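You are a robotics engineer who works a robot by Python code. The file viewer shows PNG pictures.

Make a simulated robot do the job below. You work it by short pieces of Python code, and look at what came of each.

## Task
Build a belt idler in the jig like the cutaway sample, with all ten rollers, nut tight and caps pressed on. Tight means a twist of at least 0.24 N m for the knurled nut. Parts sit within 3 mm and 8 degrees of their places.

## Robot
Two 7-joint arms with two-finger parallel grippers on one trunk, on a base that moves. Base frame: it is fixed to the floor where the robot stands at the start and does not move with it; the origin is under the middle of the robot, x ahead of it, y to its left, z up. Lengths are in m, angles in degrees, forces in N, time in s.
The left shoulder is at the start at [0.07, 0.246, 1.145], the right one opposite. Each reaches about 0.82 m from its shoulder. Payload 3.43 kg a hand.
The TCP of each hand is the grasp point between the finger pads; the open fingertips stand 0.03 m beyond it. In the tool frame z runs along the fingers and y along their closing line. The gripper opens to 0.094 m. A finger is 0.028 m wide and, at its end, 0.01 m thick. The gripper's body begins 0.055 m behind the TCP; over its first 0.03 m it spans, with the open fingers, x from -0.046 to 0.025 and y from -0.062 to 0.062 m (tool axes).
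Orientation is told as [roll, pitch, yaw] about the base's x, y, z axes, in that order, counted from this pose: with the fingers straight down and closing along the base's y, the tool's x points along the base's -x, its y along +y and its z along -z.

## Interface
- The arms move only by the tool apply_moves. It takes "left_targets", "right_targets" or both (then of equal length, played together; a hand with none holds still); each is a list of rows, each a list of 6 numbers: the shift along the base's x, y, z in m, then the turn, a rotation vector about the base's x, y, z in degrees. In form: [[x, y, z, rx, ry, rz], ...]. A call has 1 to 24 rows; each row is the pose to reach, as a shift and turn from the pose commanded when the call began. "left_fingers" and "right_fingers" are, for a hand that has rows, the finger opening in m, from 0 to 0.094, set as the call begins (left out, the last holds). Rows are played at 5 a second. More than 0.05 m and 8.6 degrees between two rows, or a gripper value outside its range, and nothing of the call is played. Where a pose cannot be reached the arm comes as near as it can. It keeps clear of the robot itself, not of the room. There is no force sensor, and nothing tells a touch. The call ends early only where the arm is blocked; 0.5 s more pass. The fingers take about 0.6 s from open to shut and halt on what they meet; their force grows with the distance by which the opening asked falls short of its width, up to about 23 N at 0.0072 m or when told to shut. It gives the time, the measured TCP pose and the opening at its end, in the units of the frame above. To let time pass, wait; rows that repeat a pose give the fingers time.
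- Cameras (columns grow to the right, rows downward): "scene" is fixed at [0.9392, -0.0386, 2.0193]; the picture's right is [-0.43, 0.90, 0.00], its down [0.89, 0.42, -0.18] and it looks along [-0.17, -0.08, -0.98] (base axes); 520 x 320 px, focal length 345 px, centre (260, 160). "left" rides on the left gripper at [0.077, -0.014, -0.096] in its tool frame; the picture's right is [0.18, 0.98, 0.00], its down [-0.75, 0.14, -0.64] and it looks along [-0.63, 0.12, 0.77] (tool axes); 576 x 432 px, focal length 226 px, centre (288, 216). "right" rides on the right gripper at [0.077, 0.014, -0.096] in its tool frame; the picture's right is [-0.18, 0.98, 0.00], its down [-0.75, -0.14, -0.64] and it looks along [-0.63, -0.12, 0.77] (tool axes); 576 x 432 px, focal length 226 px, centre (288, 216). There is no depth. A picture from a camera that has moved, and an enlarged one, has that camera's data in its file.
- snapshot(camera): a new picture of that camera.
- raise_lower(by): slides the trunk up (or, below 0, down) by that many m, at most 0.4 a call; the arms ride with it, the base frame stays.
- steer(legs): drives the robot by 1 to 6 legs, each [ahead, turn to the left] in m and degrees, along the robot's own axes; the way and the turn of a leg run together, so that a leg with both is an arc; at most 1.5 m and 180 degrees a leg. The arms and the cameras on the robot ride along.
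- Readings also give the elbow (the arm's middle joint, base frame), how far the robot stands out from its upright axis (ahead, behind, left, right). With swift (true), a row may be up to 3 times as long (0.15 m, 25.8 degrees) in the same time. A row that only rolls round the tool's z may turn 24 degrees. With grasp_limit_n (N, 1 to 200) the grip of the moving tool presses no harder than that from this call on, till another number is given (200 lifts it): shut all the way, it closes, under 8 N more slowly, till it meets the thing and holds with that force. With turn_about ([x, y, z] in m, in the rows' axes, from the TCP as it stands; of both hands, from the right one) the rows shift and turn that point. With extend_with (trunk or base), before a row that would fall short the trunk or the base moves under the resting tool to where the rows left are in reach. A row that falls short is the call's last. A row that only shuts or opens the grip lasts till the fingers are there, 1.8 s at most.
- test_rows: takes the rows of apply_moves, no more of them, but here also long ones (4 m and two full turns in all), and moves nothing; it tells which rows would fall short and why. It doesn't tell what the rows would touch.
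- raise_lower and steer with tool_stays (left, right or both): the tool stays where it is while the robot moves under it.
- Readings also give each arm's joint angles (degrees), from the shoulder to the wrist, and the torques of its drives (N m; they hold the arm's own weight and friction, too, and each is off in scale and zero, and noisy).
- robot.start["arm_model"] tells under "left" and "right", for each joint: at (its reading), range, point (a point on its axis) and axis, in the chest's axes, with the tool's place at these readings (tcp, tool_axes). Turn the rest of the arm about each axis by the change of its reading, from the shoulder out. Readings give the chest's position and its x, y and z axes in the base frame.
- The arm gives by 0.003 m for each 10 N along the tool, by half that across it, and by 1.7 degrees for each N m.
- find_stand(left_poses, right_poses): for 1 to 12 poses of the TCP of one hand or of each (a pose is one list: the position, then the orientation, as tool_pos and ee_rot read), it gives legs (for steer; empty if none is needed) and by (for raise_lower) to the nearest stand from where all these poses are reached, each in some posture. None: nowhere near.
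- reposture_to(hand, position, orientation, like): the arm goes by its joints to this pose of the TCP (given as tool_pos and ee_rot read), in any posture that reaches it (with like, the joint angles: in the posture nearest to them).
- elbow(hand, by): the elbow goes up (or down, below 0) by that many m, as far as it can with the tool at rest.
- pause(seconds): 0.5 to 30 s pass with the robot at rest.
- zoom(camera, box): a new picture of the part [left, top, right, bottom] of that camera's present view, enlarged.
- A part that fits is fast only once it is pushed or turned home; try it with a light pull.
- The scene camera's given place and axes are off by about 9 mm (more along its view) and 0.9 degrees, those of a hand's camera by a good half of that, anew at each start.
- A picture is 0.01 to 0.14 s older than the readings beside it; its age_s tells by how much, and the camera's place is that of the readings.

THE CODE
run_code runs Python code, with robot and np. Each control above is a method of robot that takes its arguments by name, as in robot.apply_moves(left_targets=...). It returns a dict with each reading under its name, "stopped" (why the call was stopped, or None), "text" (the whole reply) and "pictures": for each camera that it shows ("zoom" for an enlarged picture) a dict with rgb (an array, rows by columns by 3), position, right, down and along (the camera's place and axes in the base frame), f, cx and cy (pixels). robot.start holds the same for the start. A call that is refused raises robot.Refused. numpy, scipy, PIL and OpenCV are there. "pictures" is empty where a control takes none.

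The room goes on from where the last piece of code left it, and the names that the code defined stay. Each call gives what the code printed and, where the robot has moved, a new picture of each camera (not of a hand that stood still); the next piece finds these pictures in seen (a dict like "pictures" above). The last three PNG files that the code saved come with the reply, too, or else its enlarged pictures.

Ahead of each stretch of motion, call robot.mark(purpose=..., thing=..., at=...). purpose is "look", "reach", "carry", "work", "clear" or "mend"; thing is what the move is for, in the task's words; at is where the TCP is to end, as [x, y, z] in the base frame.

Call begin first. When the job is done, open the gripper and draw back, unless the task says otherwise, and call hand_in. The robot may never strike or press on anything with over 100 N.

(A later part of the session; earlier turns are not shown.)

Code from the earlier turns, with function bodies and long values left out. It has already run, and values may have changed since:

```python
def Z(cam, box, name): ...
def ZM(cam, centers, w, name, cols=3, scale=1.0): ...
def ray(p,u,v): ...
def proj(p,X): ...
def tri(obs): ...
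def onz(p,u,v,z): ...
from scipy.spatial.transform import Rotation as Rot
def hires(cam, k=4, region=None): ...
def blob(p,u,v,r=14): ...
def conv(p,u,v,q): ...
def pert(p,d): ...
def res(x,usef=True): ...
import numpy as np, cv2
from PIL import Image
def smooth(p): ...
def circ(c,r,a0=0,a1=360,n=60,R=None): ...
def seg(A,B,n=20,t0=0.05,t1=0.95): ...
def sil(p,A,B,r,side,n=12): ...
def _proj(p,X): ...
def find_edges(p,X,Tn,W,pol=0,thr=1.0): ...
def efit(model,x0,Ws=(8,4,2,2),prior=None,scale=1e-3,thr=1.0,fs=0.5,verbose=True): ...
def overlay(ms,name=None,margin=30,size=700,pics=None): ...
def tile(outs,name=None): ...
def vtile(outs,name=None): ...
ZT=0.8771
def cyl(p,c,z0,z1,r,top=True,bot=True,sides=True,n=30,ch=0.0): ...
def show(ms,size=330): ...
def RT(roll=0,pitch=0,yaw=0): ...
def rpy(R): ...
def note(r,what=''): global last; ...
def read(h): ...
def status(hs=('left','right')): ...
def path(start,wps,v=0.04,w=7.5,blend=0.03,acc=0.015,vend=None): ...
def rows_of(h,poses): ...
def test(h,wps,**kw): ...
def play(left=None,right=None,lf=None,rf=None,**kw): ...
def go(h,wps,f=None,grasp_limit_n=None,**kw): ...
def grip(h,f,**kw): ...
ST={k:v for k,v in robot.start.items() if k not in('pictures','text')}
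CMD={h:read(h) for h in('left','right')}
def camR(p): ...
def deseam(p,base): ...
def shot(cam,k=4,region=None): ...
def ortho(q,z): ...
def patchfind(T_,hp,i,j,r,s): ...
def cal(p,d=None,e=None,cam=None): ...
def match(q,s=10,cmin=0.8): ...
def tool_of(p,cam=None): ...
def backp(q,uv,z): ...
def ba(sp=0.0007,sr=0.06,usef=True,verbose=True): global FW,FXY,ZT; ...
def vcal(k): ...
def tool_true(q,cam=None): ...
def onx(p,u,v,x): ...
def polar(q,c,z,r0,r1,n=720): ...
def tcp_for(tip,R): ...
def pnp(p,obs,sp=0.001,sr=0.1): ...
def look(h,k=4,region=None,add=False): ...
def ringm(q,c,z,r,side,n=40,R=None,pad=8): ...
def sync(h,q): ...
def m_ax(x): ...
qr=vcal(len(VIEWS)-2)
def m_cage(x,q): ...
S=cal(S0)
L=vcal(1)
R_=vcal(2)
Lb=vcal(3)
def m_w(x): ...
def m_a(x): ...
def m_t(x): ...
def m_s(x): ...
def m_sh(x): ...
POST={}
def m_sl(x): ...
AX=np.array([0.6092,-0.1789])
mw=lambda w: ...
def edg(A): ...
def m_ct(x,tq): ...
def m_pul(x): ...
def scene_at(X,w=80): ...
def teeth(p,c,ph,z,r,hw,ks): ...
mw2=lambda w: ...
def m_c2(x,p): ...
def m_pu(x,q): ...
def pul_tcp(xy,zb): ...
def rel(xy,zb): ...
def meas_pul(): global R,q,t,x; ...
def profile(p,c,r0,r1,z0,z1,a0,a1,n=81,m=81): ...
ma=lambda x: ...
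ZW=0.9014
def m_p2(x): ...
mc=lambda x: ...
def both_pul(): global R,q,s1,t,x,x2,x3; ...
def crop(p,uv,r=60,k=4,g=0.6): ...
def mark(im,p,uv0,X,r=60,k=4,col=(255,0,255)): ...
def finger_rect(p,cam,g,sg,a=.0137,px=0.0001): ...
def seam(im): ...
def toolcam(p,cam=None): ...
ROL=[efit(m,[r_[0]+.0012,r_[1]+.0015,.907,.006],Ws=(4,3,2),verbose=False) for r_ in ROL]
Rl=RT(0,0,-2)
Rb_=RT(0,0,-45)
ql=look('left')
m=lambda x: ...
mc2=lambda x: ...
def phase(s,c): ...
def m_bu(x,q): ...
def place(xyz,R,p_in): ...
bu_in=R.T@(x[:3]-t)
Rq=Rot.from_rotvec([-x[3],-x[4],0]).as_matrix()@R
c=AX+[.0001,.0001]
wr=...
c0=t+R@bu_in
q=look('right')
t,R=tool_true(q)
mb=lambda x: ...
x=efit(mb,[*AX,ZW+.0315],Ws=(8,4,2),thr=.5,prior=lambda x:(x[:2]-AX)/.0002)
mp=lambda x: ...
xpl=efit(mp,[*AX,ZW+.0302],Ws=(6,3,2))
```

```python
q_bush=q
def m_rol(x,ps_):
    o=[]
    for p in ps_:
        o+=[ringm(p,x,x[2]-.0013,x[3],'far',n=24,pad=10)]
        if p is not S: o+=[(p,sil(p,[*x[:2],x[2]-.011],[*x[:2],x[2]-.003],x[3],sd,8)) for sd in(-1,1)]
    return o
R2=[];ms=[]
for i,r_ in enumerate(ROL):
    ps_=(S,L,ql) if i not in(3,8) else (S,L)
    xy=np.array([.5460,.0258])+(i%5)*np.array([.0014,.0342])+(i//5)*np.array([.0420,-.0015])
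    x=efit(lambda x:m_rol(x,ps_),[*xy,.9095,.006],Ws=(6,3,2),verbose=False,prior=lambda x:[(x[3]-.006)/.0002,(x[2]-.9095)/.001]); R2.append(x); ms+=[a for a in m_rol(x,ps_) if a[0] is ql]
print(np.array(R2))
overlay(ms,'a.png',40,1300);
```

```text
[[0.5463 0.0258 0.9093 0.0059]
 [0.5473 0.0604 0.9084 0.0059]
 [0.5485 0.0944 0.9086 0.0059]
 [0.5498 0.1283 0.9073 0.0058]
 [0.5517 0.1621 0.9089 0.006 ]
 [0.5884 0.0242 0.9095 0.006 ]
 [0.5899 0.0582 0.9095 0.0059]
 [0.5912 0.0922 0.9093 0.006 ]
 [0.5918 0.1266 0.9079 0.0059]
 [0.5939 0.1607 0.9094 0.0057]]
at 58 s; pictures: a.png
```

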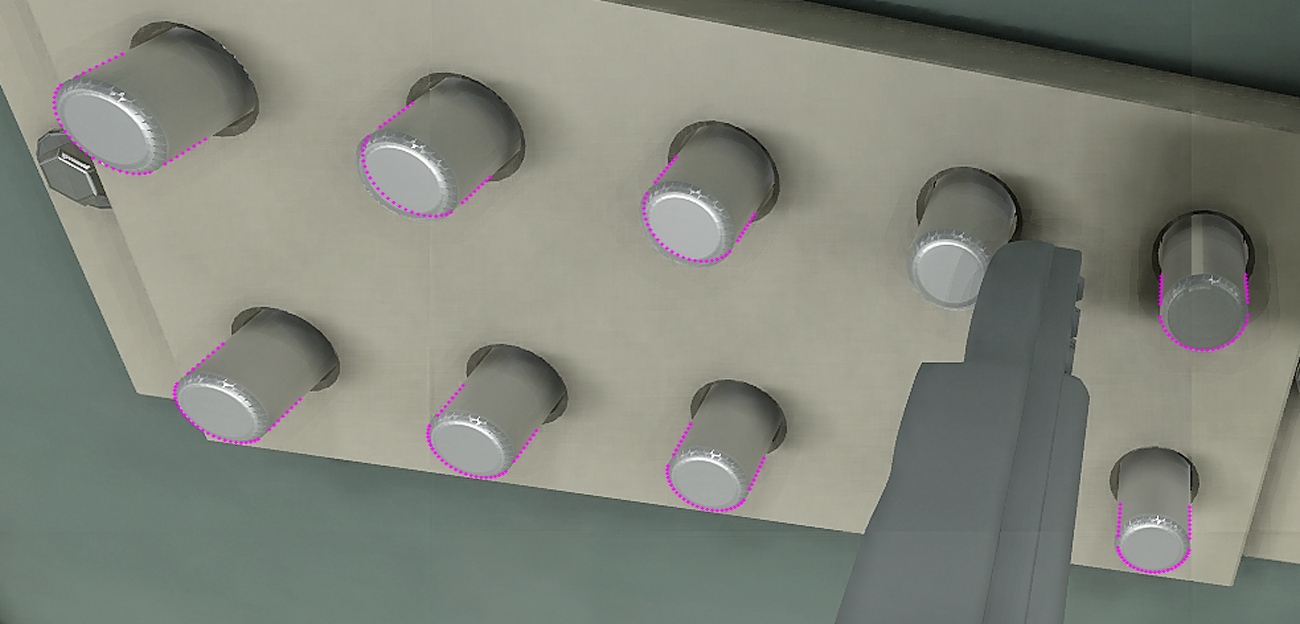

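```python
RXY=[np.array([.5463,.0258])+(i%5)*np.array([.00135,.0341])+(i//5)*np.array([.0421,-.0015]) for i in range(10)]; ZR=0.9094
m=lambda x: [(p,circ([x[0],x[1],z],r)) for p in (S,R_,Lb,qr) for z,r in ((x[2],x[3]),(x[4],x[5]),(x[4],x[6]))]
xg=efit(m,[.6822,-.6522,.8807,.0438,.8897,.0208,.0126],Ws=(6,3,2));print('green',xg)
sync('right',q_bush); sync('left',ql); t,R=CMD['right']
wr=[(t+[0,0,.065],Rb_),([xg[0]-.01,xg[1]+.05,1.0],Rb_),([xg[0],xg[1],ZT+.012+.03+.035],Rb_)]
gl=np.array([*RXY[4],ZR-.009+.03])
if 'every row' in test('right',wr,blend=.025):
    robot.mark(purpose='reach',thing='roller 1 (left hand); the right hand clears the jig towards the cover',at=gl.tolist())
    pr_=path(CMD['right'],wr,blend=.025,acc=.012,vend=.01); pl_=path(CMD['left'],[(gl,Rl)],v=.008,acc=.003,vend=.003)
    play(left=[CMD['left']]*(len(pr_)-len(pl_))+pl_,right=pr_,lf=.024)
    grip('left',0.0); status()
    q=look('left'); t,R=tool_true(q)
    mr=lambda x:[ringm(q,x,ZR-.0013,.006,'far',n=24,pad=25),(S,circ([*x[:2],ZR],.0047,n=20))]
    x=efit(lambda x:mr(x)[:1],RXY[4],Ws=(8,4,2));print(x,R.T@(np.r_[x,ZR]-t))
    s1=scene_at([*AX,0.92],80)
    tile([overlay(mr(x)[:1],None,110,700),overlay([(s1,circ([*AX,ZW+.033],.0232)),(s1,circ([*AX,ZW+.031],.0388))],None,15,700)],'a.png')
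```

```text
fit n/inl/med: 60/60/-0.2 60/60/-0.2 60/60/-0.0 60/60/0.1 59/59/0.2 60/60/-0.4 60/60/0.2 60/60/0.1 60/60/0.0 60/58/0.0 60/60/-0.0 60/60/0.0
green [ 0.682  -0.6522  0.8808  0.0438  0.8897  0.0209  0.0128]
right 16 rows: every row is in reach
left pos [0.5497 0.162  0.9312] rot [0.0, 0.2, -1.9] gap 0.0108 | read-cmd mm [-2.  -0.2  0.8] deg [0.01 0.2  0.1 ]
   q [123.7, 94.2, 52.9, 122.3, -59.3, -107.3, 59.4] tq [6.01, -5.67, 9.0, -0.39, 0.15, 0.16, -0.09] elbow [0.2424, 0.2871, 1.1299]
right pos [ 0.6783 -0.6541  0.9541] rot [-0.2, 0.0, -44.9] gap 0.0599 | read-cmd mm [-3.7 -1.9 -1.1] deg [-0.14  0.14  0.1 ]
   q [134.7, 67.9, 35.7, 98.1, 76.6, 91.5, -139.5] tq [11.6, -7.69, 7.96, -2.04, -0.08, 0.05, -0.03] elbow [0.3654, -0.7522, 1.2161]
   clock 62.7 chest [0.1753, -0.2515, 1.1451] base [0.1749, -0.249, 1.8]
left specks 6 med 0.15 e [ 1.76  0.55 -0.11  0.17  0.09  0.13] sd [0.32 0.39 0.29 0.1  0.11 0.04]
   tool [0.5522 0.1618 0.9306] [ 0.01  0.24 -2.03] minus cmd [ 0.53 -0.36  0.17] [ 0.02  0.24 -0.03]
  fit n/inl/med: 14/10/0.0
[0.5518 0.162 ] [0.0003 0.0001 0.0212]
at 63 s; pictures: scene, right, left, a.png
```

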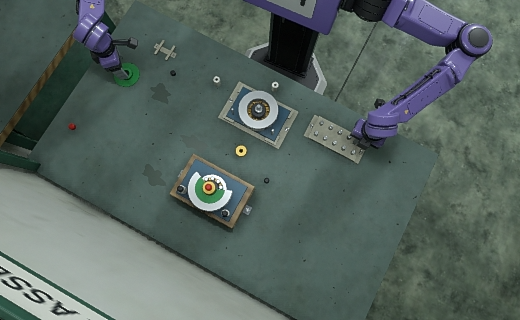

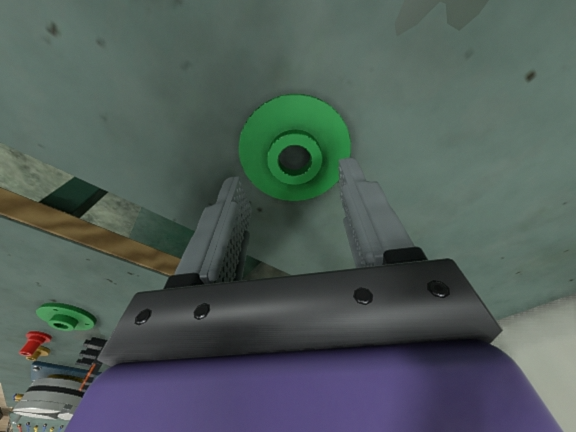

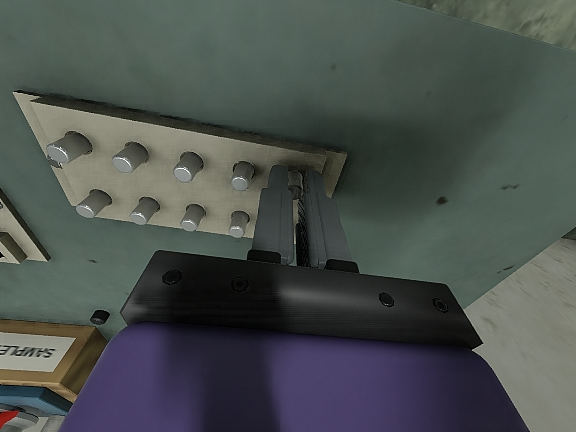

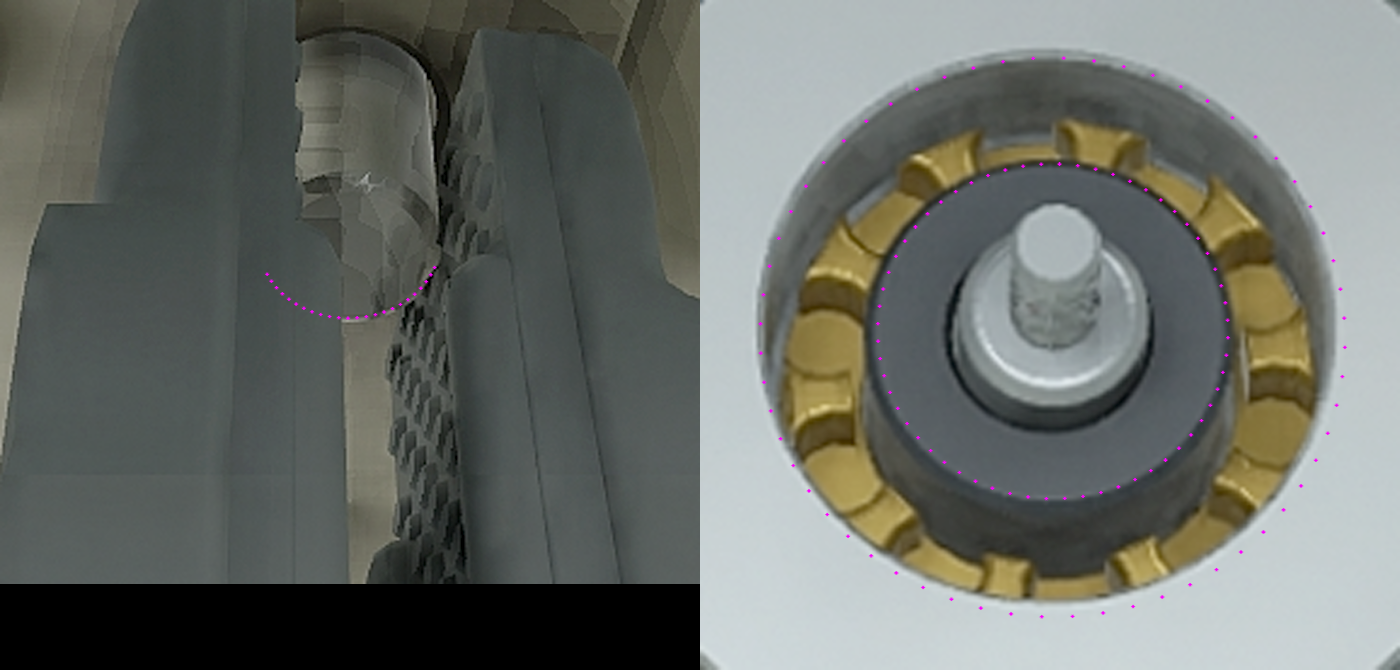

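```python
rol_in=R.T@(np.r_[x,ZR]-t); q_pick=q
def jig_scene(show=True,name='a.png'):
    s1=scene_at([*AX,0.92],80)
    mp=lambda x:[(s1,circ([*x[:2],ZW+.0302],x[2],120,290)),(s1,circ([*x[:2],ZW+.0302],x[3],-50,100))]
    xpl=efit(mp,[*AX,.065,.0378],Ws=(6,3,2),prior=lambda x:[(x[2]-.0649)/.0001,(x[3]-.0378)/.0001],verbose=show)
    mb=lambda x:[(s1,circ([*x[:2],ZW+.033],.0234,-60,110))]+[(s1,circ([*x[:2],ZW+.0318],.0247,150,260))]
    xbu=efit(mb,[*AX],Ws=(3,2),verbose=show)
    print('pulley',np.round((xpl[:2]-AX)*1e3,2),xpl[2:],'bush',np.round((xbu[:2]-AX)*1e3,2))
    im=polar(s1,AX,ZW+.016,0.024,0.038); o=cv2.resize(im,(1440,120),interpolation=cv2.INTER_CUBIC)
    for k in range(10): cv2.line(o,(int((PH+36*k)%360*4),0),(int((PH+36*k)%360*4),25),(255,0,255),2)
    if show: vtile([overlay(mp(xpl)+mb(xbu),None,10,800),o],name)
    return s1,xpl[:2],xbu[:2]
PH=16.3
s1,PUL,BUS=jig_scene()
```

```text
fit n/inl/med: 60/60/0.1 60/60/0.1
  fit n/inl/med: 60/60/-0.3 60/59/-0.2
pulley [-0.61 -1.27] [0.0649 0.0379] bush [ 0.44 -0.32]
at 63 s; pictures: a.png
```

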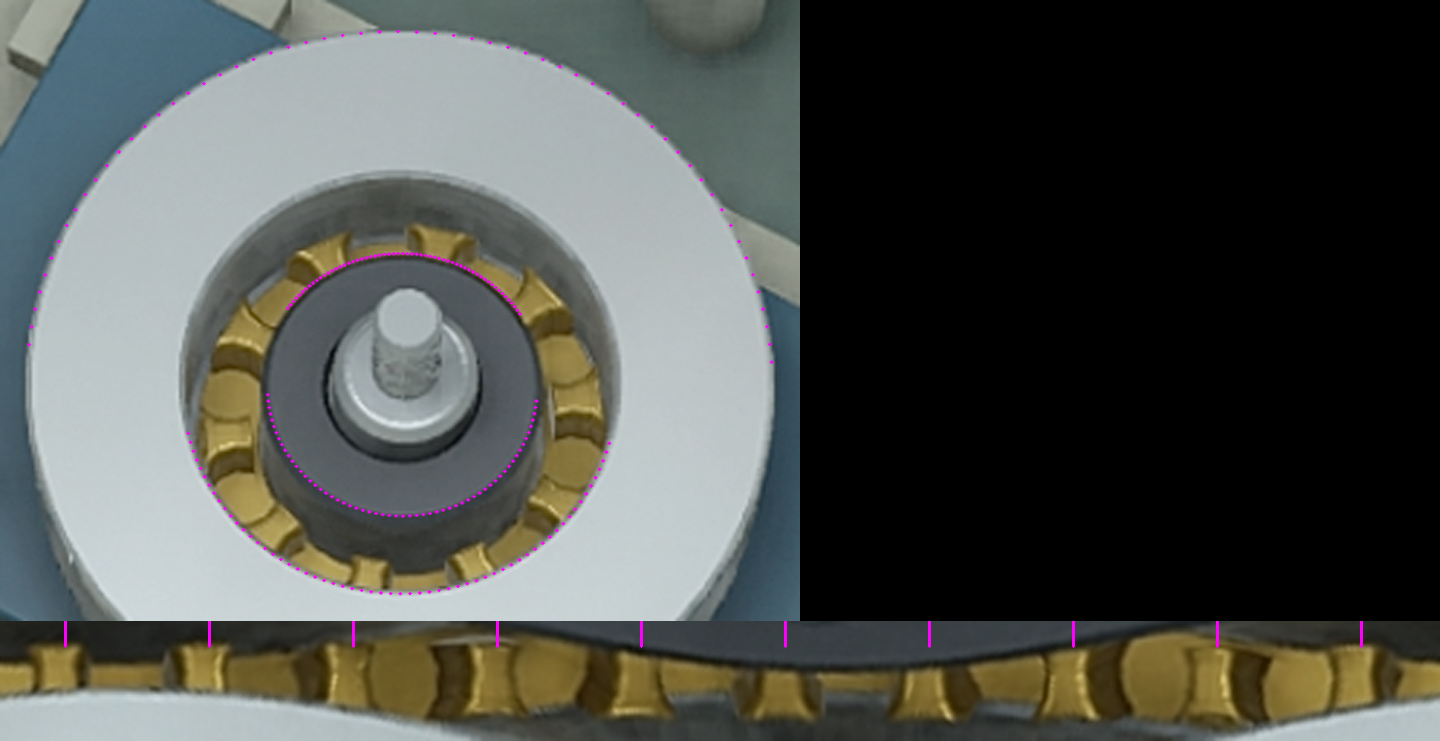

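```python
PH=15.5; LR=0.027
def pocket(phi,r=.0312): return AX+r*np.array([np.cos(np.radians(phi)),np.sin(np.radians(phi))])
def lookj(h,extra=None,verbose=True):
    """hand picture located by the specks and by the posts and stud together"""
    p=shot(h); obs=match(cal(p),s=10); e0,H,md=pnp(p,obs); U=np.linalg.cholesky(H).T
    def model(e):
        q=cal(p,None,e); q['_sm']=(p['rgb'],smooth(p)); o=[]
        for k in 'PM':
            o+=[(q,sil(q,[*POST[k][:2],.922],[*POST[k][:2],.940],.00395,sd,8)) for sd in(-1,1)]
        o+=[(q,circ([*AX,.9693],.0049,n=24))]+[(q,sil(q,[*AX,.934],[*AX,.9405],.0124,sd,6)) for sd in(-1,1)]
        return o if extra is None else extra(q)
    e=efit(model,e0,Ws=(3,2),prior=lambda e:U@(e-e0)*1.0,verbose=verbose,thr=2)
    q=cal(p,None,e); q['raw']=p; q['e']=e; t,R=tool_true(q); c=CMD[h]
    print(h,'specks',len(obs),'med %.2f'%(md*1e3),'edges moved it',np.round((tool_true(q)[0]-tool_true(cal(p,None,e0))[0])*1e3,2),'| tool',t,np.round(rpy(R),2),'minus cmd',np.round((t-c[0])*1e3,2))
    q['model']=[(q,a[1]) for a in model(e)]
    return q
def m_held(x,tq):
    """roller in the tool frame: top centre x,z, tilt about y"""
    Rk=Rot.from_rotvec([0,x[2],0]).as_matrix(); c=np.array([x[0],x[3],x[1]]); d=Rk[:,2]
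    return [(tq,circ(c+d*(x[4]-.0013),.006,-50,50,16,Rk)),(tq,circ(c+d*.0013,.006,130,200,12,Rk)),(tq,circ(c+d*.0013,.006,-20,60,12,Rk))]
phi=33.5; Rr=RT(0,0,phi); sync('left',q_pick); t,R=CMD['left']; bot=rol_in+[0,0,LR]
c=pocket(phi,.03075)
wl=[(t+[0,0,.075],R),(place([*c,.975],Rr,bot),Rr),(place([*c,.9365],Rr,bot),Rr)]
if 'every row' in test('left',wl,blend=.018):
    robot.mark(purpose='carry',thing='roller 1',at=place([*c,.917],Rr,bot).tolist())
    ps_=path(CMD['left'],wl,blend=.018,acc=.012,vend=.006); print(np.array([p for p,_ in ps_])[[0,1,2,3,-5,-4,-3,-2,-1]])
    play(left=ps_); status(['left'])
    q=lookj('left'); t,R=tool_true(q); tq=toolcam(q)
    x0=np.array([rol_in[0],rol_in[2],0,rol_in[1],LR])
    x=efit(lambda x:m_held(x,tq),x0,Ws=(6,3,2),prior=lambda x:(x-x0)/[.0005,.0003,.005,.0002,.002]); print('held',x)
    b=t+R@np.array([x[0]+np.sin(x[2])*x[4],x[3],x[1]+x[4]]); print('bottom',b,'off',(b[:2]-c)*1e3)
    tile([overlay(m_held(x,tq),None,130,900),overlay(q['model'],None,40,900)],'a.png')
```

```text
left 13 rows: every row is in reach
[[ 0.5522  0.1618  0.9416]
 [ 0.5522  0.1618  0.9636]
 [ 0.5524  0.1614  0.9966]
 [ 0.5602  0.1306  1.0073]
 [ 0.6298 -0.1409  1.022 ]
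 [ 0.6348 -0.1604  1.0175]
 [ 0.6352 -0.1619  1.0012]
 [ 0.6352 -0.1619  0.9902]
 [ 0.6352 -0.1619  0.9847]]
left pos [ 0.6309 -0.1622  0.9854] rot [0.1, -0.1, 33.3] gap 0.0108 | read-cmd mm [-4.3 -0.3  0.7] deg [ 0.14 -0.03 -0.2 ]
   q [117.3, 29.6, 65.3, 105.5, -43.3, -88.9, 125.6] tq [12.89, 1.4, 9.75, -3.25, -0.13, 0.17, -0.03] elbow [0.4743, 0.1274, 1.2549]
   clock 66.4 chest [0.1748, -0.2508, 1.1446] base [0.1749, -0.249, 1.8]
  fit n/inl/med: 1/0/1.9 0/0/0.0 6/6/-0.1 8/5/0.9 17/14/0.3 6/6/-0.4 6/5/-0.3
left specks 20 med 0.14 edges moved it [ 0.1  -0.01 -0.03] | tool [ 0.6335 -0.162   0.985 ] [ 0.13 -0.14 33.21] minus cmd [-1.72 -0.11  0.31]
  fit n/inl/med: 16/16/0.0 8/8/0.0 12/12/0.1
held [0.     0.0211 0.0006 0.0002 0.0269]
bottom [ 0.6333 -0.1616  0.937 ] off [-1.5039  0.2889]
at 66 s; pictures: scene, left, a.png
```

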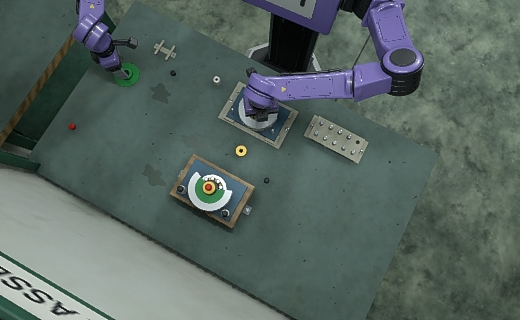

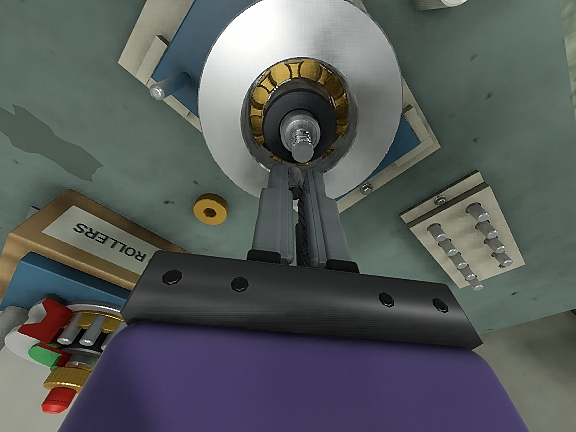

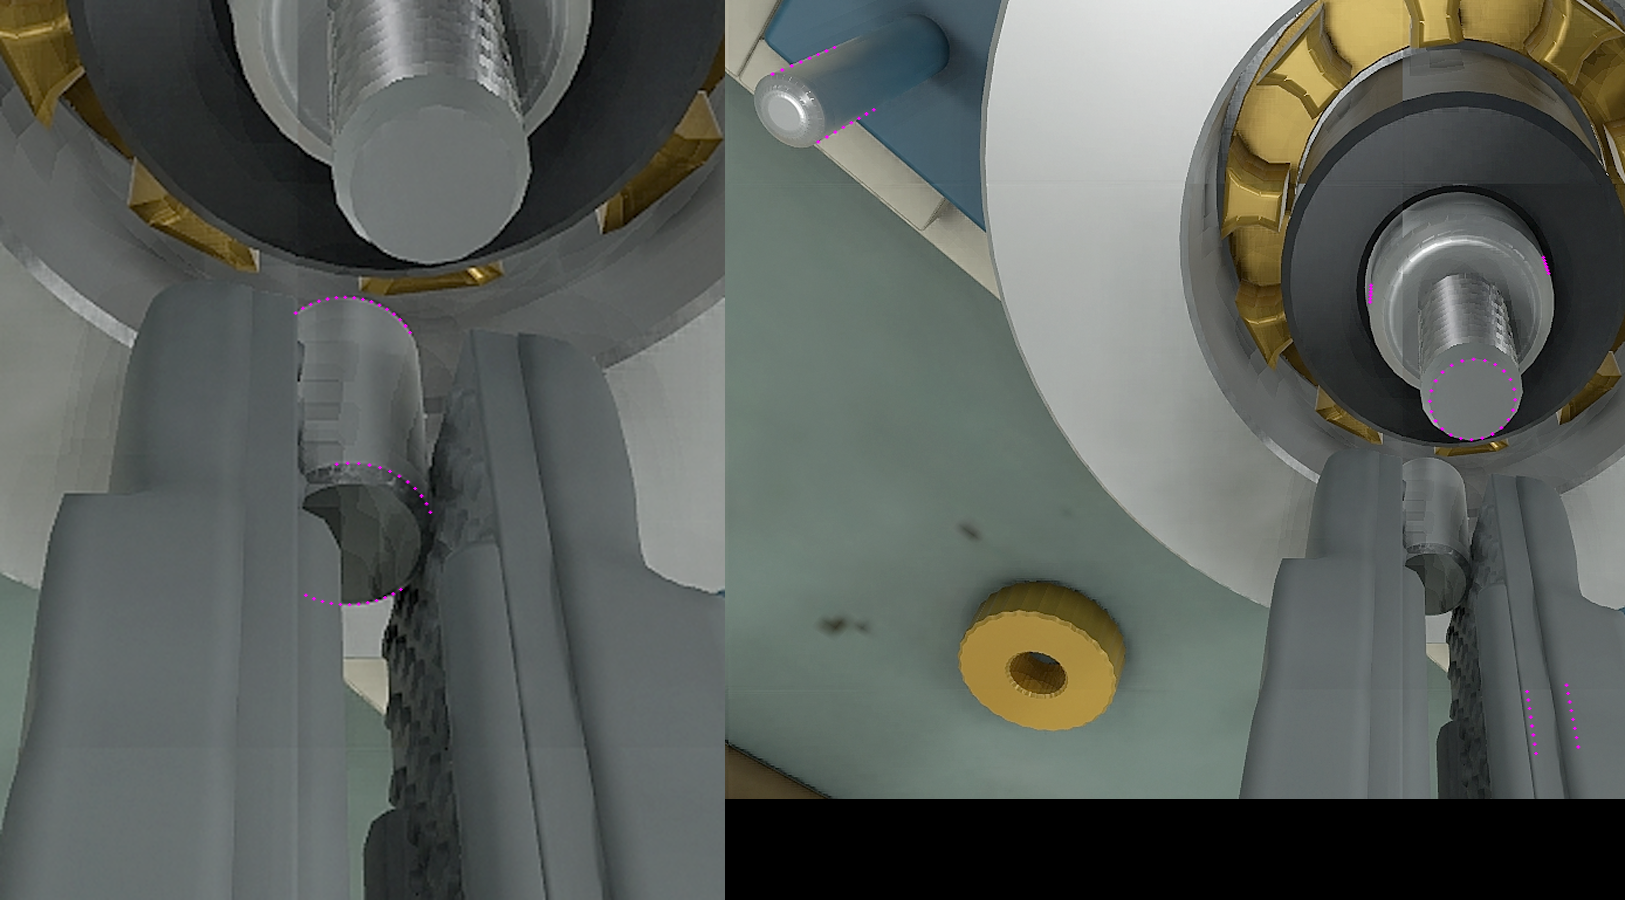

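```python
bot=np.array([x[0]+np.sin(x[2])*x[4],x[3],x[1]+x[4]]); sync('left',q); R=CMD['left'][1]
def at(r,zt): 
    p=place([*pocket(phi,r),0],R,bot); p[2]=zt+.03; return (p,R)
play(left=[at(.03075,.954),at(.03075,.9505),at(.0308,.945),at(.0314,.940),at(.0321,.9368),at(.0321,.936),at(.0315,.936)]); status(['left'])
q=lookj('left'); t,R=tool_true(q); tq=toolcam(q)
x0=x.copy(); x=efit(lambda x:m_held(x,tq)[1:],x0,Ws=(6,3,2),prior=lambda x:(x-x0)/[.0005,.0003,.005,.0002,.002]); print('held',x)
b=t+R@bot; print('bottom',b,'r',np.linalg.norm(b[:2]-AX),'phi',np.degrees(np.arctan2(*(b[:2]-AX)[::-1])))
mp=lambda x:[ringm(q,x,ZW+.0302,.0649,'near',pad=10),ringm(q,x,ZW+.0302,.0378,'near',pad=10),(q,circ([*x[:2],ZW+.0302],.0649,phi-110,phi-50,20)),(q,circ([*x[:2],ZW+.0302],.0649,phi+50,phi+110,20))]
xpl=efit(mp,AX+[-.0003,-.0005],Ws=(8,4,2));print('pulley',(xpl[:2]-AX)*1e3)
overlay(m_held(x,tq),'a.png',150,700);
```

```text
left pos [ 0.6355 -0.1631  0.9661] rot [0.1, -0.1, 33.3] gap 0.0108 | read-cmd mm [-0.1 -1.2  0.1] deg [-0.04  0.02  0.09]
   q [115.5, 28.8, 64.0, 104.8, -45.8, -86.4, 124.7] tq [13.23, 0.54, 8.75, -2.59, -0.46, 0.13, -0.05] elbow [0.4819, 0.1216, 1.2428]
   clock 68.0 chest [0.1744, -0.251, 1.1446] base [0.1749, -0.249, 1.8]
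  fit n/inl/med: 0/0/0.0 0/0/0.0 8/8/-0.2 8/8/0.8 16/14/0.6 6/6/-0.2 6/5/-0.0
left specks 13 med 0.13 edges moved it [ 0.09 -0.05 -0.03] | tool [ 0.6369 -0.1625  0.9661] [ 0.12 -0.04 33.24] minus cmd [ 1.28 -0.61  0.06]
  fit n/inl/med: 8/2/1.1 12/11/0.0
held [-0.      0.0211  0.0012  0.0003  0.0269]
bottom [ 0.6367 -0.1622  0.9181] r 0.03217636779495407 phi 31.33177953142277
  fit n/inl/med: 0/0/0.0 40/36/0.1 19/12/0.1 13/3/1.7
pulley [-0.2497 -1.2561]
at 68 s; pictures: scene, left, a.png
```

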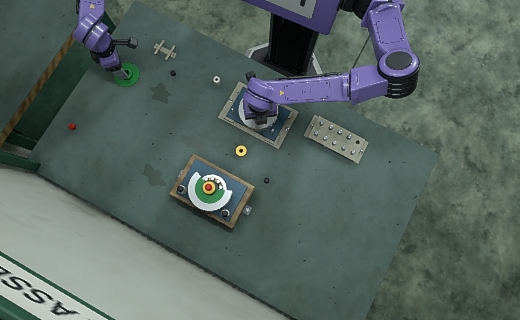

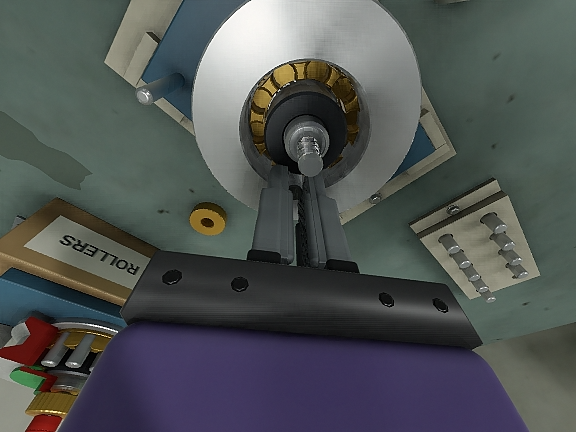

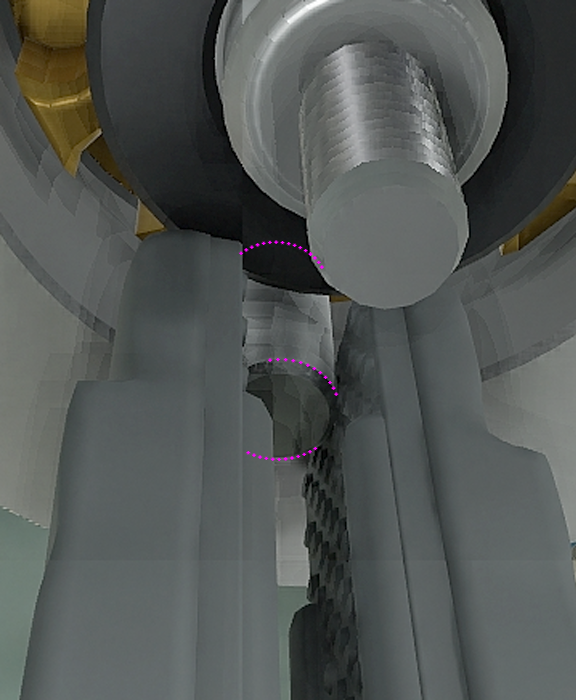

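```python
robot.mark(purpose='clear',thing='roller 1',at=(CMD['left'][0]+[0,0,.05]).tolist())
grip('left',0.022)
q=lookj('left')
ms=[(q,circ([*pocket(phi),ZW+.003+.027-.0013],.006,n=30))]
overlay(ms,'a.png',130,700);
```

```text
fit n/inl/med: 0/0/0.0 0/0/0.0 8/8/-0.1 8/8/0.8 18/18/0.4 6/3/-0.9 5/1/1.1
left specks 13 med 0.10 edges moved it [ 0.17 -0.04 -0.04] | tool [ 0.6373 -0.1624  0.9655] [ 0.09 -0.05 33.27] minus cmd [ 1.69 -0.59 -0.54]
at 69 s; pictures: scene, left, a.png
```

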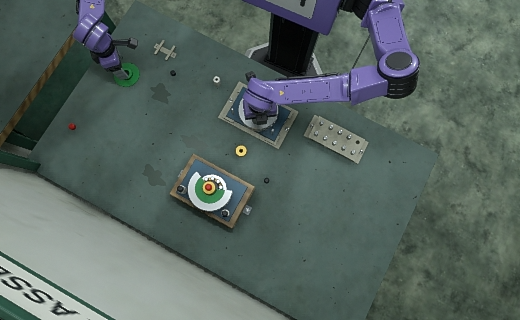

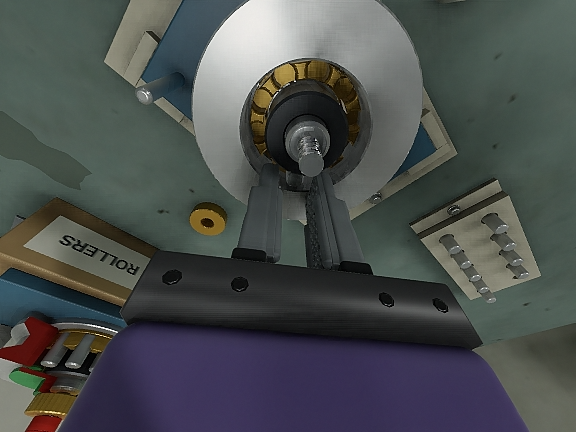

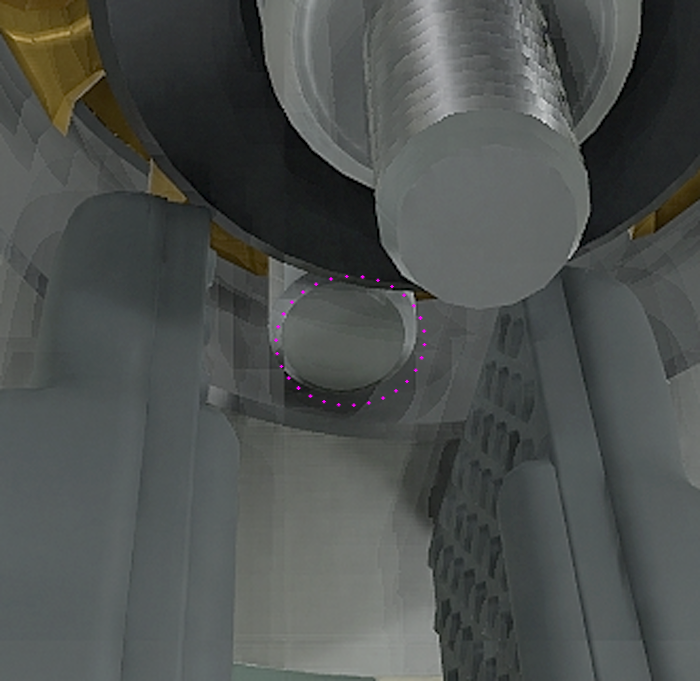

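```python
def pick_roller(i,yaw,n):
    global q,rol_in
    sync('left',q); t,R=CMD['left']; Ry=RT(0,0,yaw); g=np.array([*RXY[i],ZR-.0085+.03])
    wl=[([t[0],t[1],1.017],R),([g[0],g[1],.985],Ry),(g,Ry)]
    assert 'every row' in test('left',wl,blend=.018)
    robot.mark(purpose='reach',thing='roller %d'%n,at=g.tolist())
    r=go('left',wl,blend=.018,acc=.012,vend=.006); assert not r['stopped']
    q=look('left'); t,R=tool_true(q); e=R.T@(np.r_[RXY[i],ZR]-t); print('   roller top in tool',np.round(e*1e3,1))
    assert abs(e[0])<.003 and abs(e[1])<.0025 and .0185<e[2]<.0235
    grip('left',0.0); print('   gap',ST['left_finger_gap']); assert .0095<ST['left_finger_gap']<.0125
    q=look('left'); t,R=tool_true(q); e=R.T@(np.r_[RXY[i],ZR]-t); tq=toolcam(q)
    x0=np.array([e[0],e[2],0,.0002,LR])
    x=efit(lambda x:m_held(x,tq)[1:],x0,Ws=(6,3,2),prior=lambda x:(x-x0)/[.0005,.0003,.005,.0002,.0001]); print('   held',np.round(x*1e3,1))
    rol_in=np.array([x[0],x[3],x[1]])
    return overlay(m_held(x,tq)[1:],None,110,400)
def carry_roller(phi_,yaw,n,r0=.0312):
    global q,bot,phi,xh
    phi=phi_; Rr=RT(0,0,yaw); sync('left',q); t,R=CMD['left']; bot=rol_in+[0,0,LR]; c=pocket(phi,r0)
    wl=[(t+[0,0,.075],R),(place([*c,.980],Rr,bot),Rr),(place([*c,.9375],Rr,bot),Rr)]
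    assert 'every row' in test('left',wl+[(place([*c,.917],Rr,bot),Rr)],blend=.018)
    robot.mark(purpose='carry',thing='roller %d'%n,at=place([*c,.918],Rr,bot).tolist())
    r=go('left',wl,blend=.018,acc=.012,vend=.006); assert not r['stopped']
    q=lookj('left',verbose=False); t,R=tool_true(q); tq=toolcam(q)
    x0=np.array([rol_in[0],rol_in[2],0,rol_in[1],LR])
    xh=efit(lambda x:m_held(x,tq),x0,Ws=(6,3,2),prior=lambda x:(x-x0)/[.0005,.0003,.02,.0002,.0001]); print('   held',np.round(xh*1e3,1))
    bot=np.array([xh[0]+np.sin(xh[2])*xh[4],xh[3],xh[1]+xh[4]]); b=t+R@bot; print('   bottom',b,'off',np.round((b[:2]-c)*1e3,2),'q7',ST['left_joint angles'][6])
    return overlay(m_held(xh,tq)+[(q,circ([*AX,ZW+.0318],.0247,phi-30,phi+30,20))],None,70,500)
def insert_roller(n,r0=.0312,push=0,release=True):
    global q
    sync('left',q); t,R=CMD['left']; z0=t[2]-.03
    def at(r,zt):
        p=place([*pocket(phi,r),0],R,bot); p[2]=zt+.03; return (p,R)
    ps_=[at(r0,z0-.001),at(r0,.950),at(r0+push/2,.9435),at(r0+push,.9385),at(r0+push/2,.9361)]
    r=play(left=ps_); assert not r['stopped']
    q=lookj('left',verbose=False); t,R=tool_true(q); tq=toolcam(q)
    x=efit(lambda x:m_held(x,tq)[1:],xh,Ws=(6,3,2),prior=lambda x:(x-xh)/[.0005,.001,.005,.0002,.0001],verbose=False)
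    b=t+R@bot; a=np.degrees(np.arctan2(*(b[:2]-AX)[::-1])); da=(a-phi+180)%360-180
    print('   held',np.round(x*1e3,1),'bottom z %.4f r %.1f tang %.1f'%(b[2],1e3*np.linalg.norm(b[:2]-AX),np.radians(da)*31.2))
    assert t[2]<.9685 and abs(x[1]-xh[1])<.001 and abs(da)<3.5
    robot.mark(purpose='clear',thing='roller %d'%n,at=(t+[0,0,.05]).tolist())
    grip('left',0.021); q=lookj('left',verbose=False)
    return overlay([(q,circ([*pocket(phi),ZW+.003+.027-.0013],.006,n=30))],None,90,500)
o1=pick_roller(3,40,2)
s1,PUL,BUS=jig_scene(name='b.png')
tile([o1],'a.png');
```

```text
left 12 rows: every row is in reach
left specks 13 med 0.15 e [ 0.42 -1.29  0.72 -0.02  0.03  0.04] sd [0.2  0.24 0.19 0.04 0.03 0.03]
   tool [0.5506 0.129  0.9307] [ 0.18 -0.1  39.88] minus cmd [ 0.29  0.93 -0.2 ] [ 0.2   0.04 -0.12]
   roller top in tool [ 0.9 -0.6 21.3]
   gap 0.0105
left specks 11 med 0.14 e [-0.03 -0.91  0.74  0.   -0.01  0.03] sd [0.22 0.28 0.23 0.05 0.04 0.04]
   tool [0.5506 0.1292 0.9309] [ 0.09 -0.15 39.86] minus cmd [ 0.22  1.14 -0.04] [ 0.17 -0.05 -0.14]
  fit n/inl/med: 9/9/0.1 12/11/0.0
   held [ 1.  21.6  0.6  0.  27. ]
  fit n/inl/med: 60/60/0.1 60/60/0.2
  fit n/inl/med: 60/58/-0.3 60/60/-0.2
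pulley [ 0.37 -0.8 ] [0.0649 0.0379] bush [ 0.26 -0.18]
at 73 s; pictures: scene, left, b.png, a.png
```

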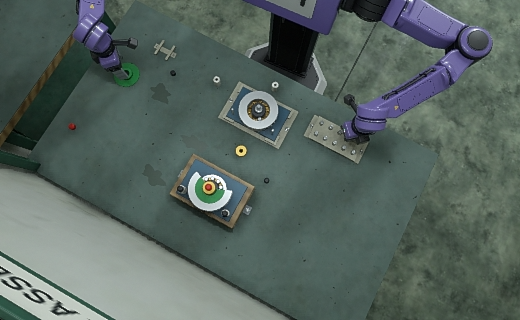

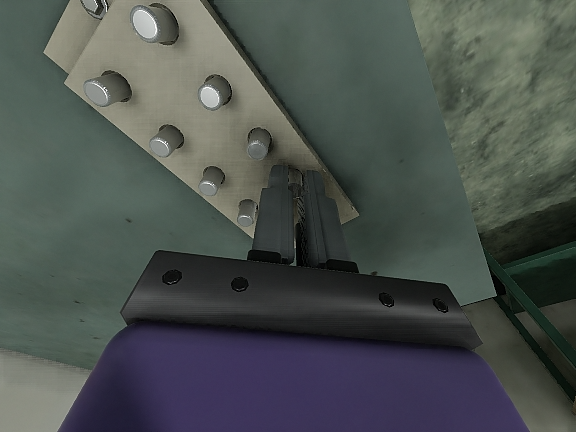

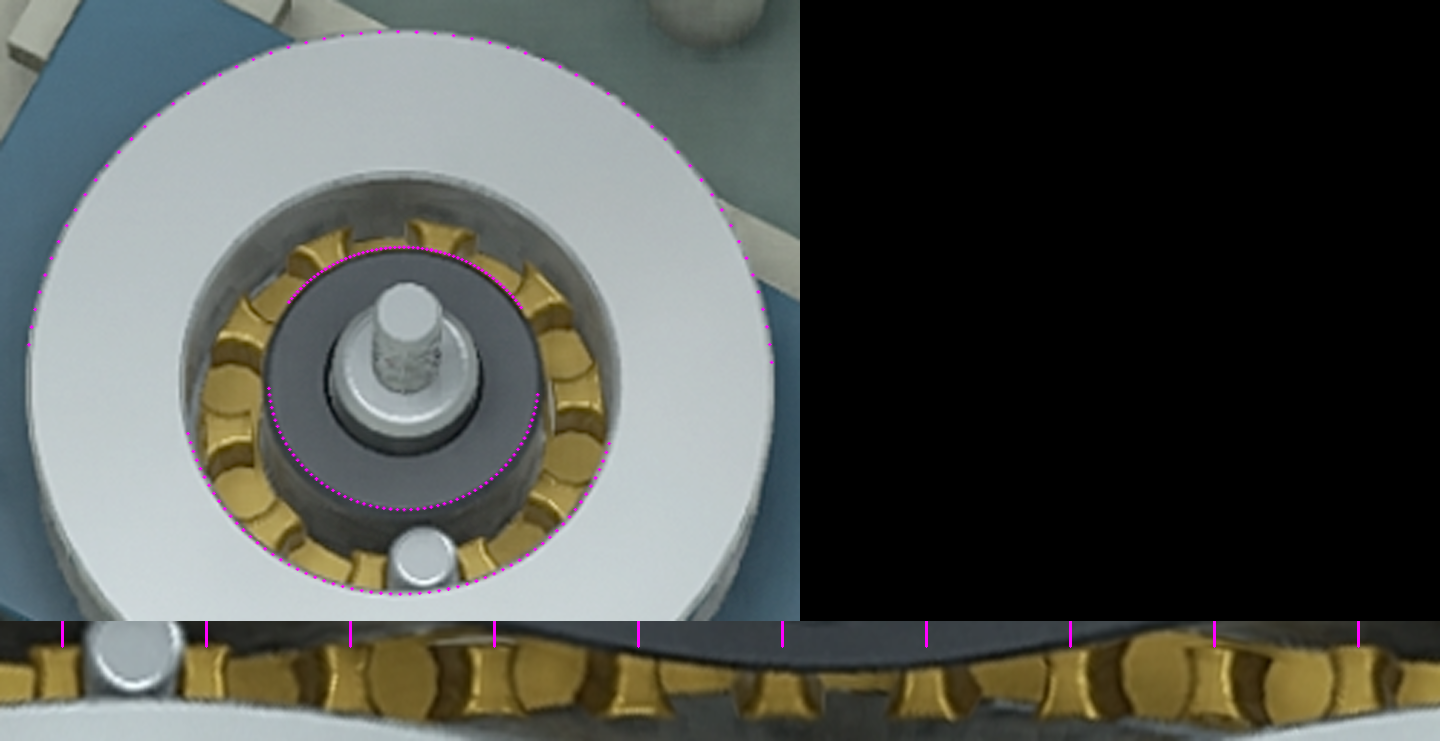

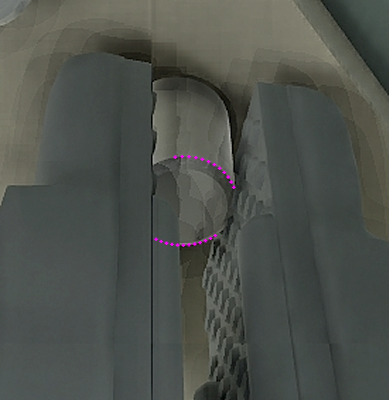

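```python
PH=15.3
o2=carry_roller(69.3,62,2,r0=.0310)
o3=insert_roller(2,r0=.0310,push=.0003)
tile([o2,o3],'a.png');
```

```text
left 13 rows: every row is in reach
left specks 13 med 0.09 edges moved it [ 0.01 -0.05  0.  ] | tool [ 0.6208 -0.1497  0.9852] [ 0.06 -0.01 62.07] minus cmd [ 0.11 -0.7  -0.84]
  fit n/inl/med: 16/16/0.0 8/5/0.9 12/10/0.1
   held [ 1.1 21.7 -2.4  0.1 27. ]
   bottom [ 0.6202 -0.1506  0.9366] off [ 0.02 -0.67] q7 152.8
left specks 12 med 0.12 edges moved it [-0.07 -0.01 -0.03] | tool [ 0.6198 -0.1488  0.9668] [ 0.03  0.08 62.09] minus cmd [-0.99  0.11  0.67]
   held [ 1.  21.8 -2.   0.1 27. ] bottom z 0.9181 r 30.8 tang 1.0
left specks 11 med 0.10 edges moved it [-0.08 -0.01 -0.04] | tool [ 0.6209 -0.1481  0.9657] [ 0.06  0.09 62.07] minus cmd [ 0.13  0.84 -0.4 ]
at 79 s; pictures: scene, left, a.png
```

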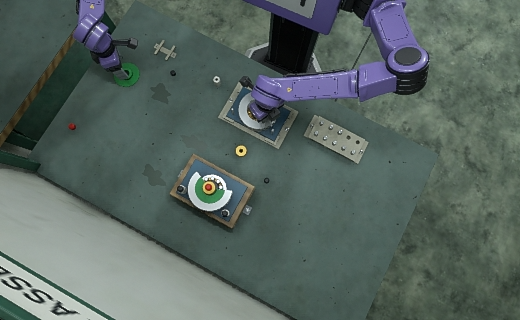

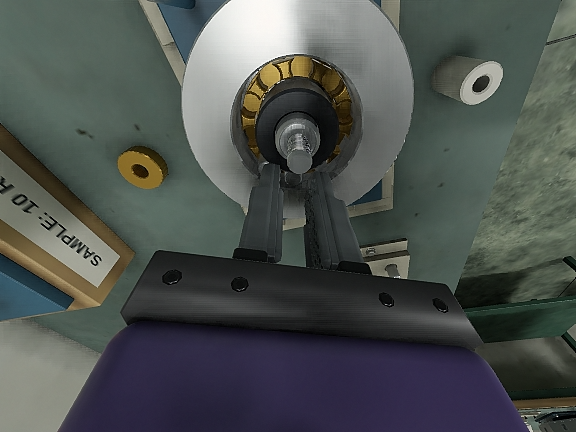

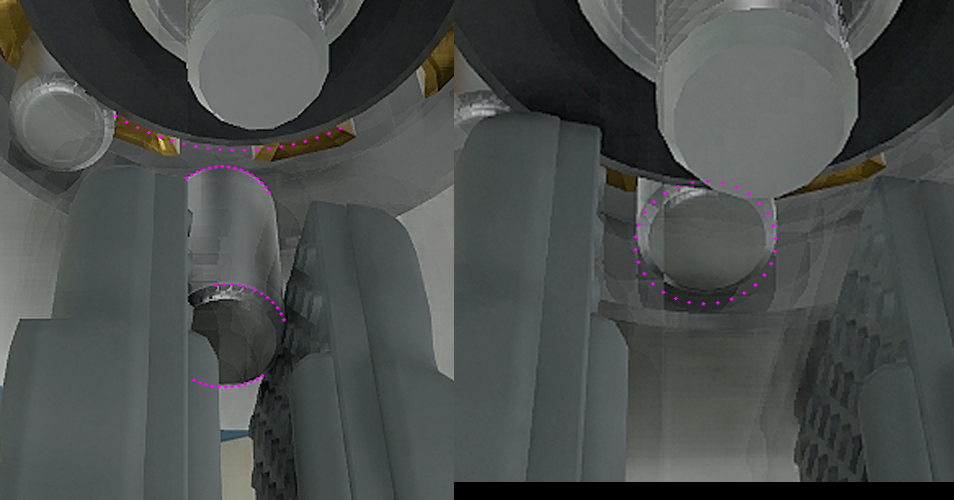

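```python
def cycle(i,n,phi_,yaw,ypick):
    o1=pick_roller(i,ypick,n)
    s1,PUL,BUS=jig_scene(show=False)
    u=np.array([np.cos(np.radians(phi_)),np.sin(np.radians(phi_))]); ri=.0247+(BUS-AX)@u; ro=.0378+(PUL-AX)@u; r0=(ri+ro)/2-.0001
    print('   gap width %.1f r0 %.1f'%((ro-ri)*1e3,r0*1e3))
    o2=carry_roller(phi_,yaw,n,r0=r0)
    o3=insert_roller(n,r0=r0)
    o0=overlay([(s1,circ([*pocket(PH+18+36*k),ZW+.016],.0003,n=2)) for k in range(10)],None,50,500)
    return tile([o0,o2,o3])
Image.fromarray(cycle(2,3,249.3,58,58)).save('a.png')
```

```text
left 11 rows: every row is in reach
left specks 7 med 0.24 e [ 0.49 -0.74 -0.25 -0.08  0.04  0.04] sd [0.28 0.36 0.17 0.07 0.03 0.04]
   tool [0.5487 0.0938 0.9326] [-0.25 -0.14 58.39] minus cmd [-0.34 -0.22  1.68] [-0.02 -0.29  0.39]
   roller top in tool [-0.3 -0.1 23.2]
   gap 0.0109
left specks 6 med 0.23 e [ 0.43 -1.19 -0.43 -0.04  0.05  0.11] sd [0.28 0.41 0.18 0.07 0.03 0.05]
   tool [0.5485 0.0934 0.9321] [-0.22 -0.15 58.45] minus cmd [-0.5  -0.6   1.22] [ 0.01 -0.27  0.45]
  fit n/inl/med: 8/8/-0.0 12/9/-0.0
   held [-0.7 22.7 -0.2  0.2 27. ]
pulley [ 0.36 -0.75] [0.0649 0.0379] bush [ 0.26 -0.18]
   gap width 13.6 r0 31.5
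left 13 rows: every row is in reach
left specks 12 med 0.12 edges moved it [ 0.1   0.01 -0.04] | tool [ 0.5977 -0.2108  0.9884] [ 0.03  0.04 58.05] minus cmd [-0.15 -1.71  1.23]
  fit n/inl/med: 16/16/0.0 8/8/0.2 12/11/0.0
   held [-0.8 22.7 -0.7  0.2 27. ]
   bottom [ 0.5979 -0.2099  0.9387] off [-0.16 -1.59] q7 155.4
left specks 9 med 0.10 edges moved it [ 0.12 -0.1  -0.03] | tool [ 0.5971 -0.2078  0.966 ] [-0.02  0.09 57.97] minus cmd [-0.76  1.39 -0.11]
   held [-0.9 22.9 -0.4  0.2 27. ] bottom z 0.9163 r 30.5 tang -1.2
left specks 10 med 0.11 edges moved it [-0.   -0.19 -0.01] | tool [ 0.5971 -0.2079  0.9654] [-0.02 -0.03 57.99] minus cmd [-0.75  1.29 -0.74]
at 88 s; pictures: scene, left, a.png
```

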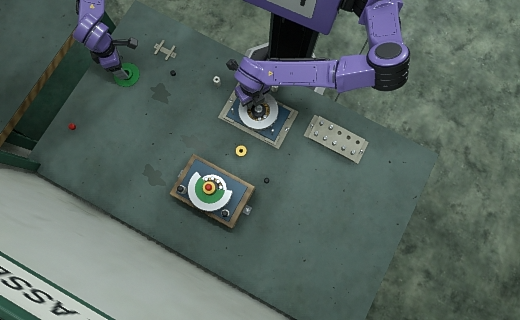

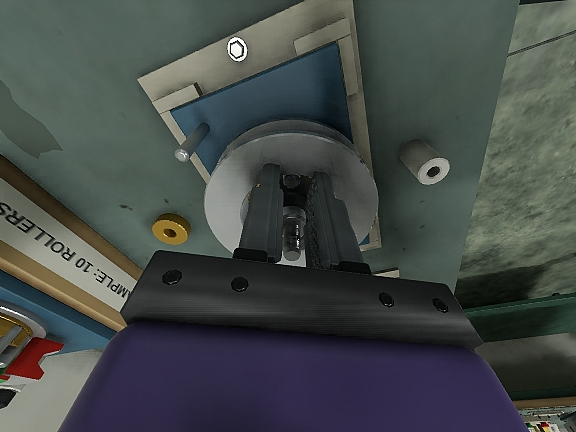

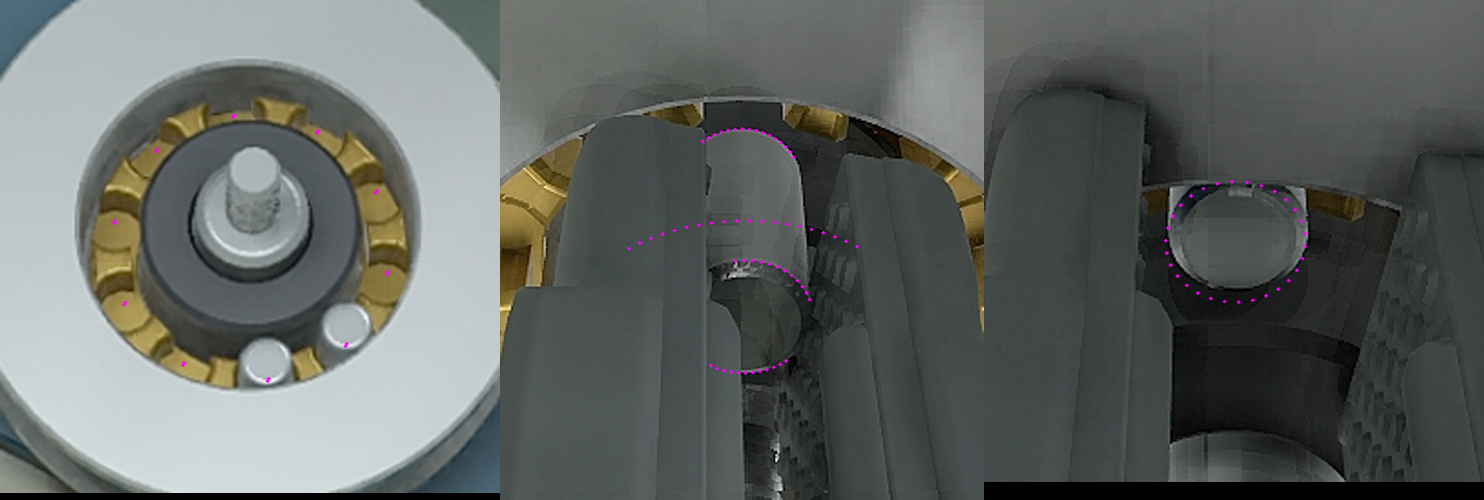

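```python
def soft_sync(h,q,w=0.3,bias=(0,0)):
    t,R=tool_true(q); c=CMD[h][0]; e=t-c; e[:2]=w*e[:2]+(1-w)*np.array(bias); CMD[h]=(c+e,R)
def insert_roller(n,r0=.0312):
    global q
    soft_sync('left',q,0.3,(-.0006,-.0005)); t,R=CMD['left']; z0=t[2]-.03
    def at(zt):
        p=place([*pocket(phi,r0),0],R,bot); p[2]=zt+.03; return (p,R)
    r=play(left=[at(z0-.0015),at(.950),at(.9435),at(.9385),at(.9362)]); assert not r['stopped']
    q=lookj('left',verbose=False); t,R=tool_true(q); tq=toolcam(q)
    x=efit(lambda x:m_held(x,tq)[1:],xh,Ws=(6,3,2),prior=lambda x:(x-xh)/[.0005,.001,.005,.0002,.0001],verbose=False)
    b=t+R@bot; a=np.degrees(np.arctan2(*(b[:2]-AX)[::-1])); da=(a-phi+180)%360-180
    print('   held',np.round(x*1e3,1),'bottom z %.4f r %.1f tang %.1f'%(b[2],1e3*np.linalg.norm(b[:2]-AX),np.radians(da)*31.2))
    assert t[2]<.9685 and abs(x[1]-xh[1])<.001 and abs(da)<3.5
    robot.mark(purpose='clear',thing='roller %d'%n,at=(t+[0,0,.05]).tolist())
    grip('left',0.021); q=lookj('left',verbose=False)
    c=pocket(phi); ms=lambda x:[ringm(q,x,x[2],.006,'far',n=24,pad=25)]
    x=efit(lambda x:ms([*c,x[0]]),[ZW+.028],Ws=(12,6,3,2),verbose=False); print('   seated top mm',round((x[0]+.0013-ZW)*1e3,1))
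    insert_roller.h=x[0]+.0013-ZW
    return overlay([(q,circ([*c,ZW+.028],.006,n=30))],None,90,500)
A=cycle(1,4,213.3,33.3,45)
Image.fromarray(A).save('a.png')
```

```text
left 12 rows: every row is in reach
left specks 16 med 0.12 e [ 0.37 -1.65 -0.42  0.05  0.07  0.  ] sd [0.16 0.22 0.13 0.04 0.02 0.03]
   tool [0.5478 0.0613 0.9298] [ 0.16  0.17 45.03] minus cmd [ 0.2   1.39 -1.09] [-0.01  0.23  0.03]
   roller top in tool [ 1.1 -0.9 20.4]
   gap 0.0108
left specks 15 med 0.19 e [ 0.08 -1.34 -0.54 -0.1  -0.07  0.09] sd [0.16 0.24 0.12 0.05 0.02 0.03]
   tool [0.5474 0.0608 0.929 ] [ 0.12  0.1  44.59] minus cmd [-0.29  0.89 -1.86] [ 0.01  0.16 -0.41]
  fit n/inl/med: 8/8/-0.1 12/11/-0.0
   held [ 0.5 19.6 -0.3  0.3 27. ]
pulley [ 0.38 -0.76] [0.0649 0.0379] bush [ 0.66 -0.27]
   gap width 13.6 r0 31.0
left 12 rows: every row is in reach
left specks 22 med 0.13 edges moved it [ 0.06 -0.04  0.01] | tool [ 0.5842 -0.197   0.9858] [-0.03  0.03 33.66] minus cmd [ 0.29 -1.18  1.68]
  fit n/inl/med: 16/16/0.0 8/1/1.3 12/12/0.1
   held [ 0.5 19.7 -6.3  0.2 27. ]
   bottom [ 0.5838 -0.1971  0.9391] off [ 0.55 -1.2 ] q7 134.0
left specks 16 med 0.09 edges moved it [-0.01 -0.02 -0.01] | tool [ 0.585  -0.196   0.9668] [-0.03  0.02 33.69] minus cmd [ 1.34 -0.18  0.59]
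   held [ 0.5 19.6 -6.   0.2 27. ] bottom z 0.9201 r 30.0 tang 0.9
left specks 16 med 0.12 edges moved it [-0.   -0.01 -0.03] | tool [ 0.5845 -0.1954  0.9658] [-0.04 -0.   33.67] minus cmd [ 0.85  0.42 -0.39]
   seated top mm 28.3
at 97 s; pictures: scene, left, a.png
```

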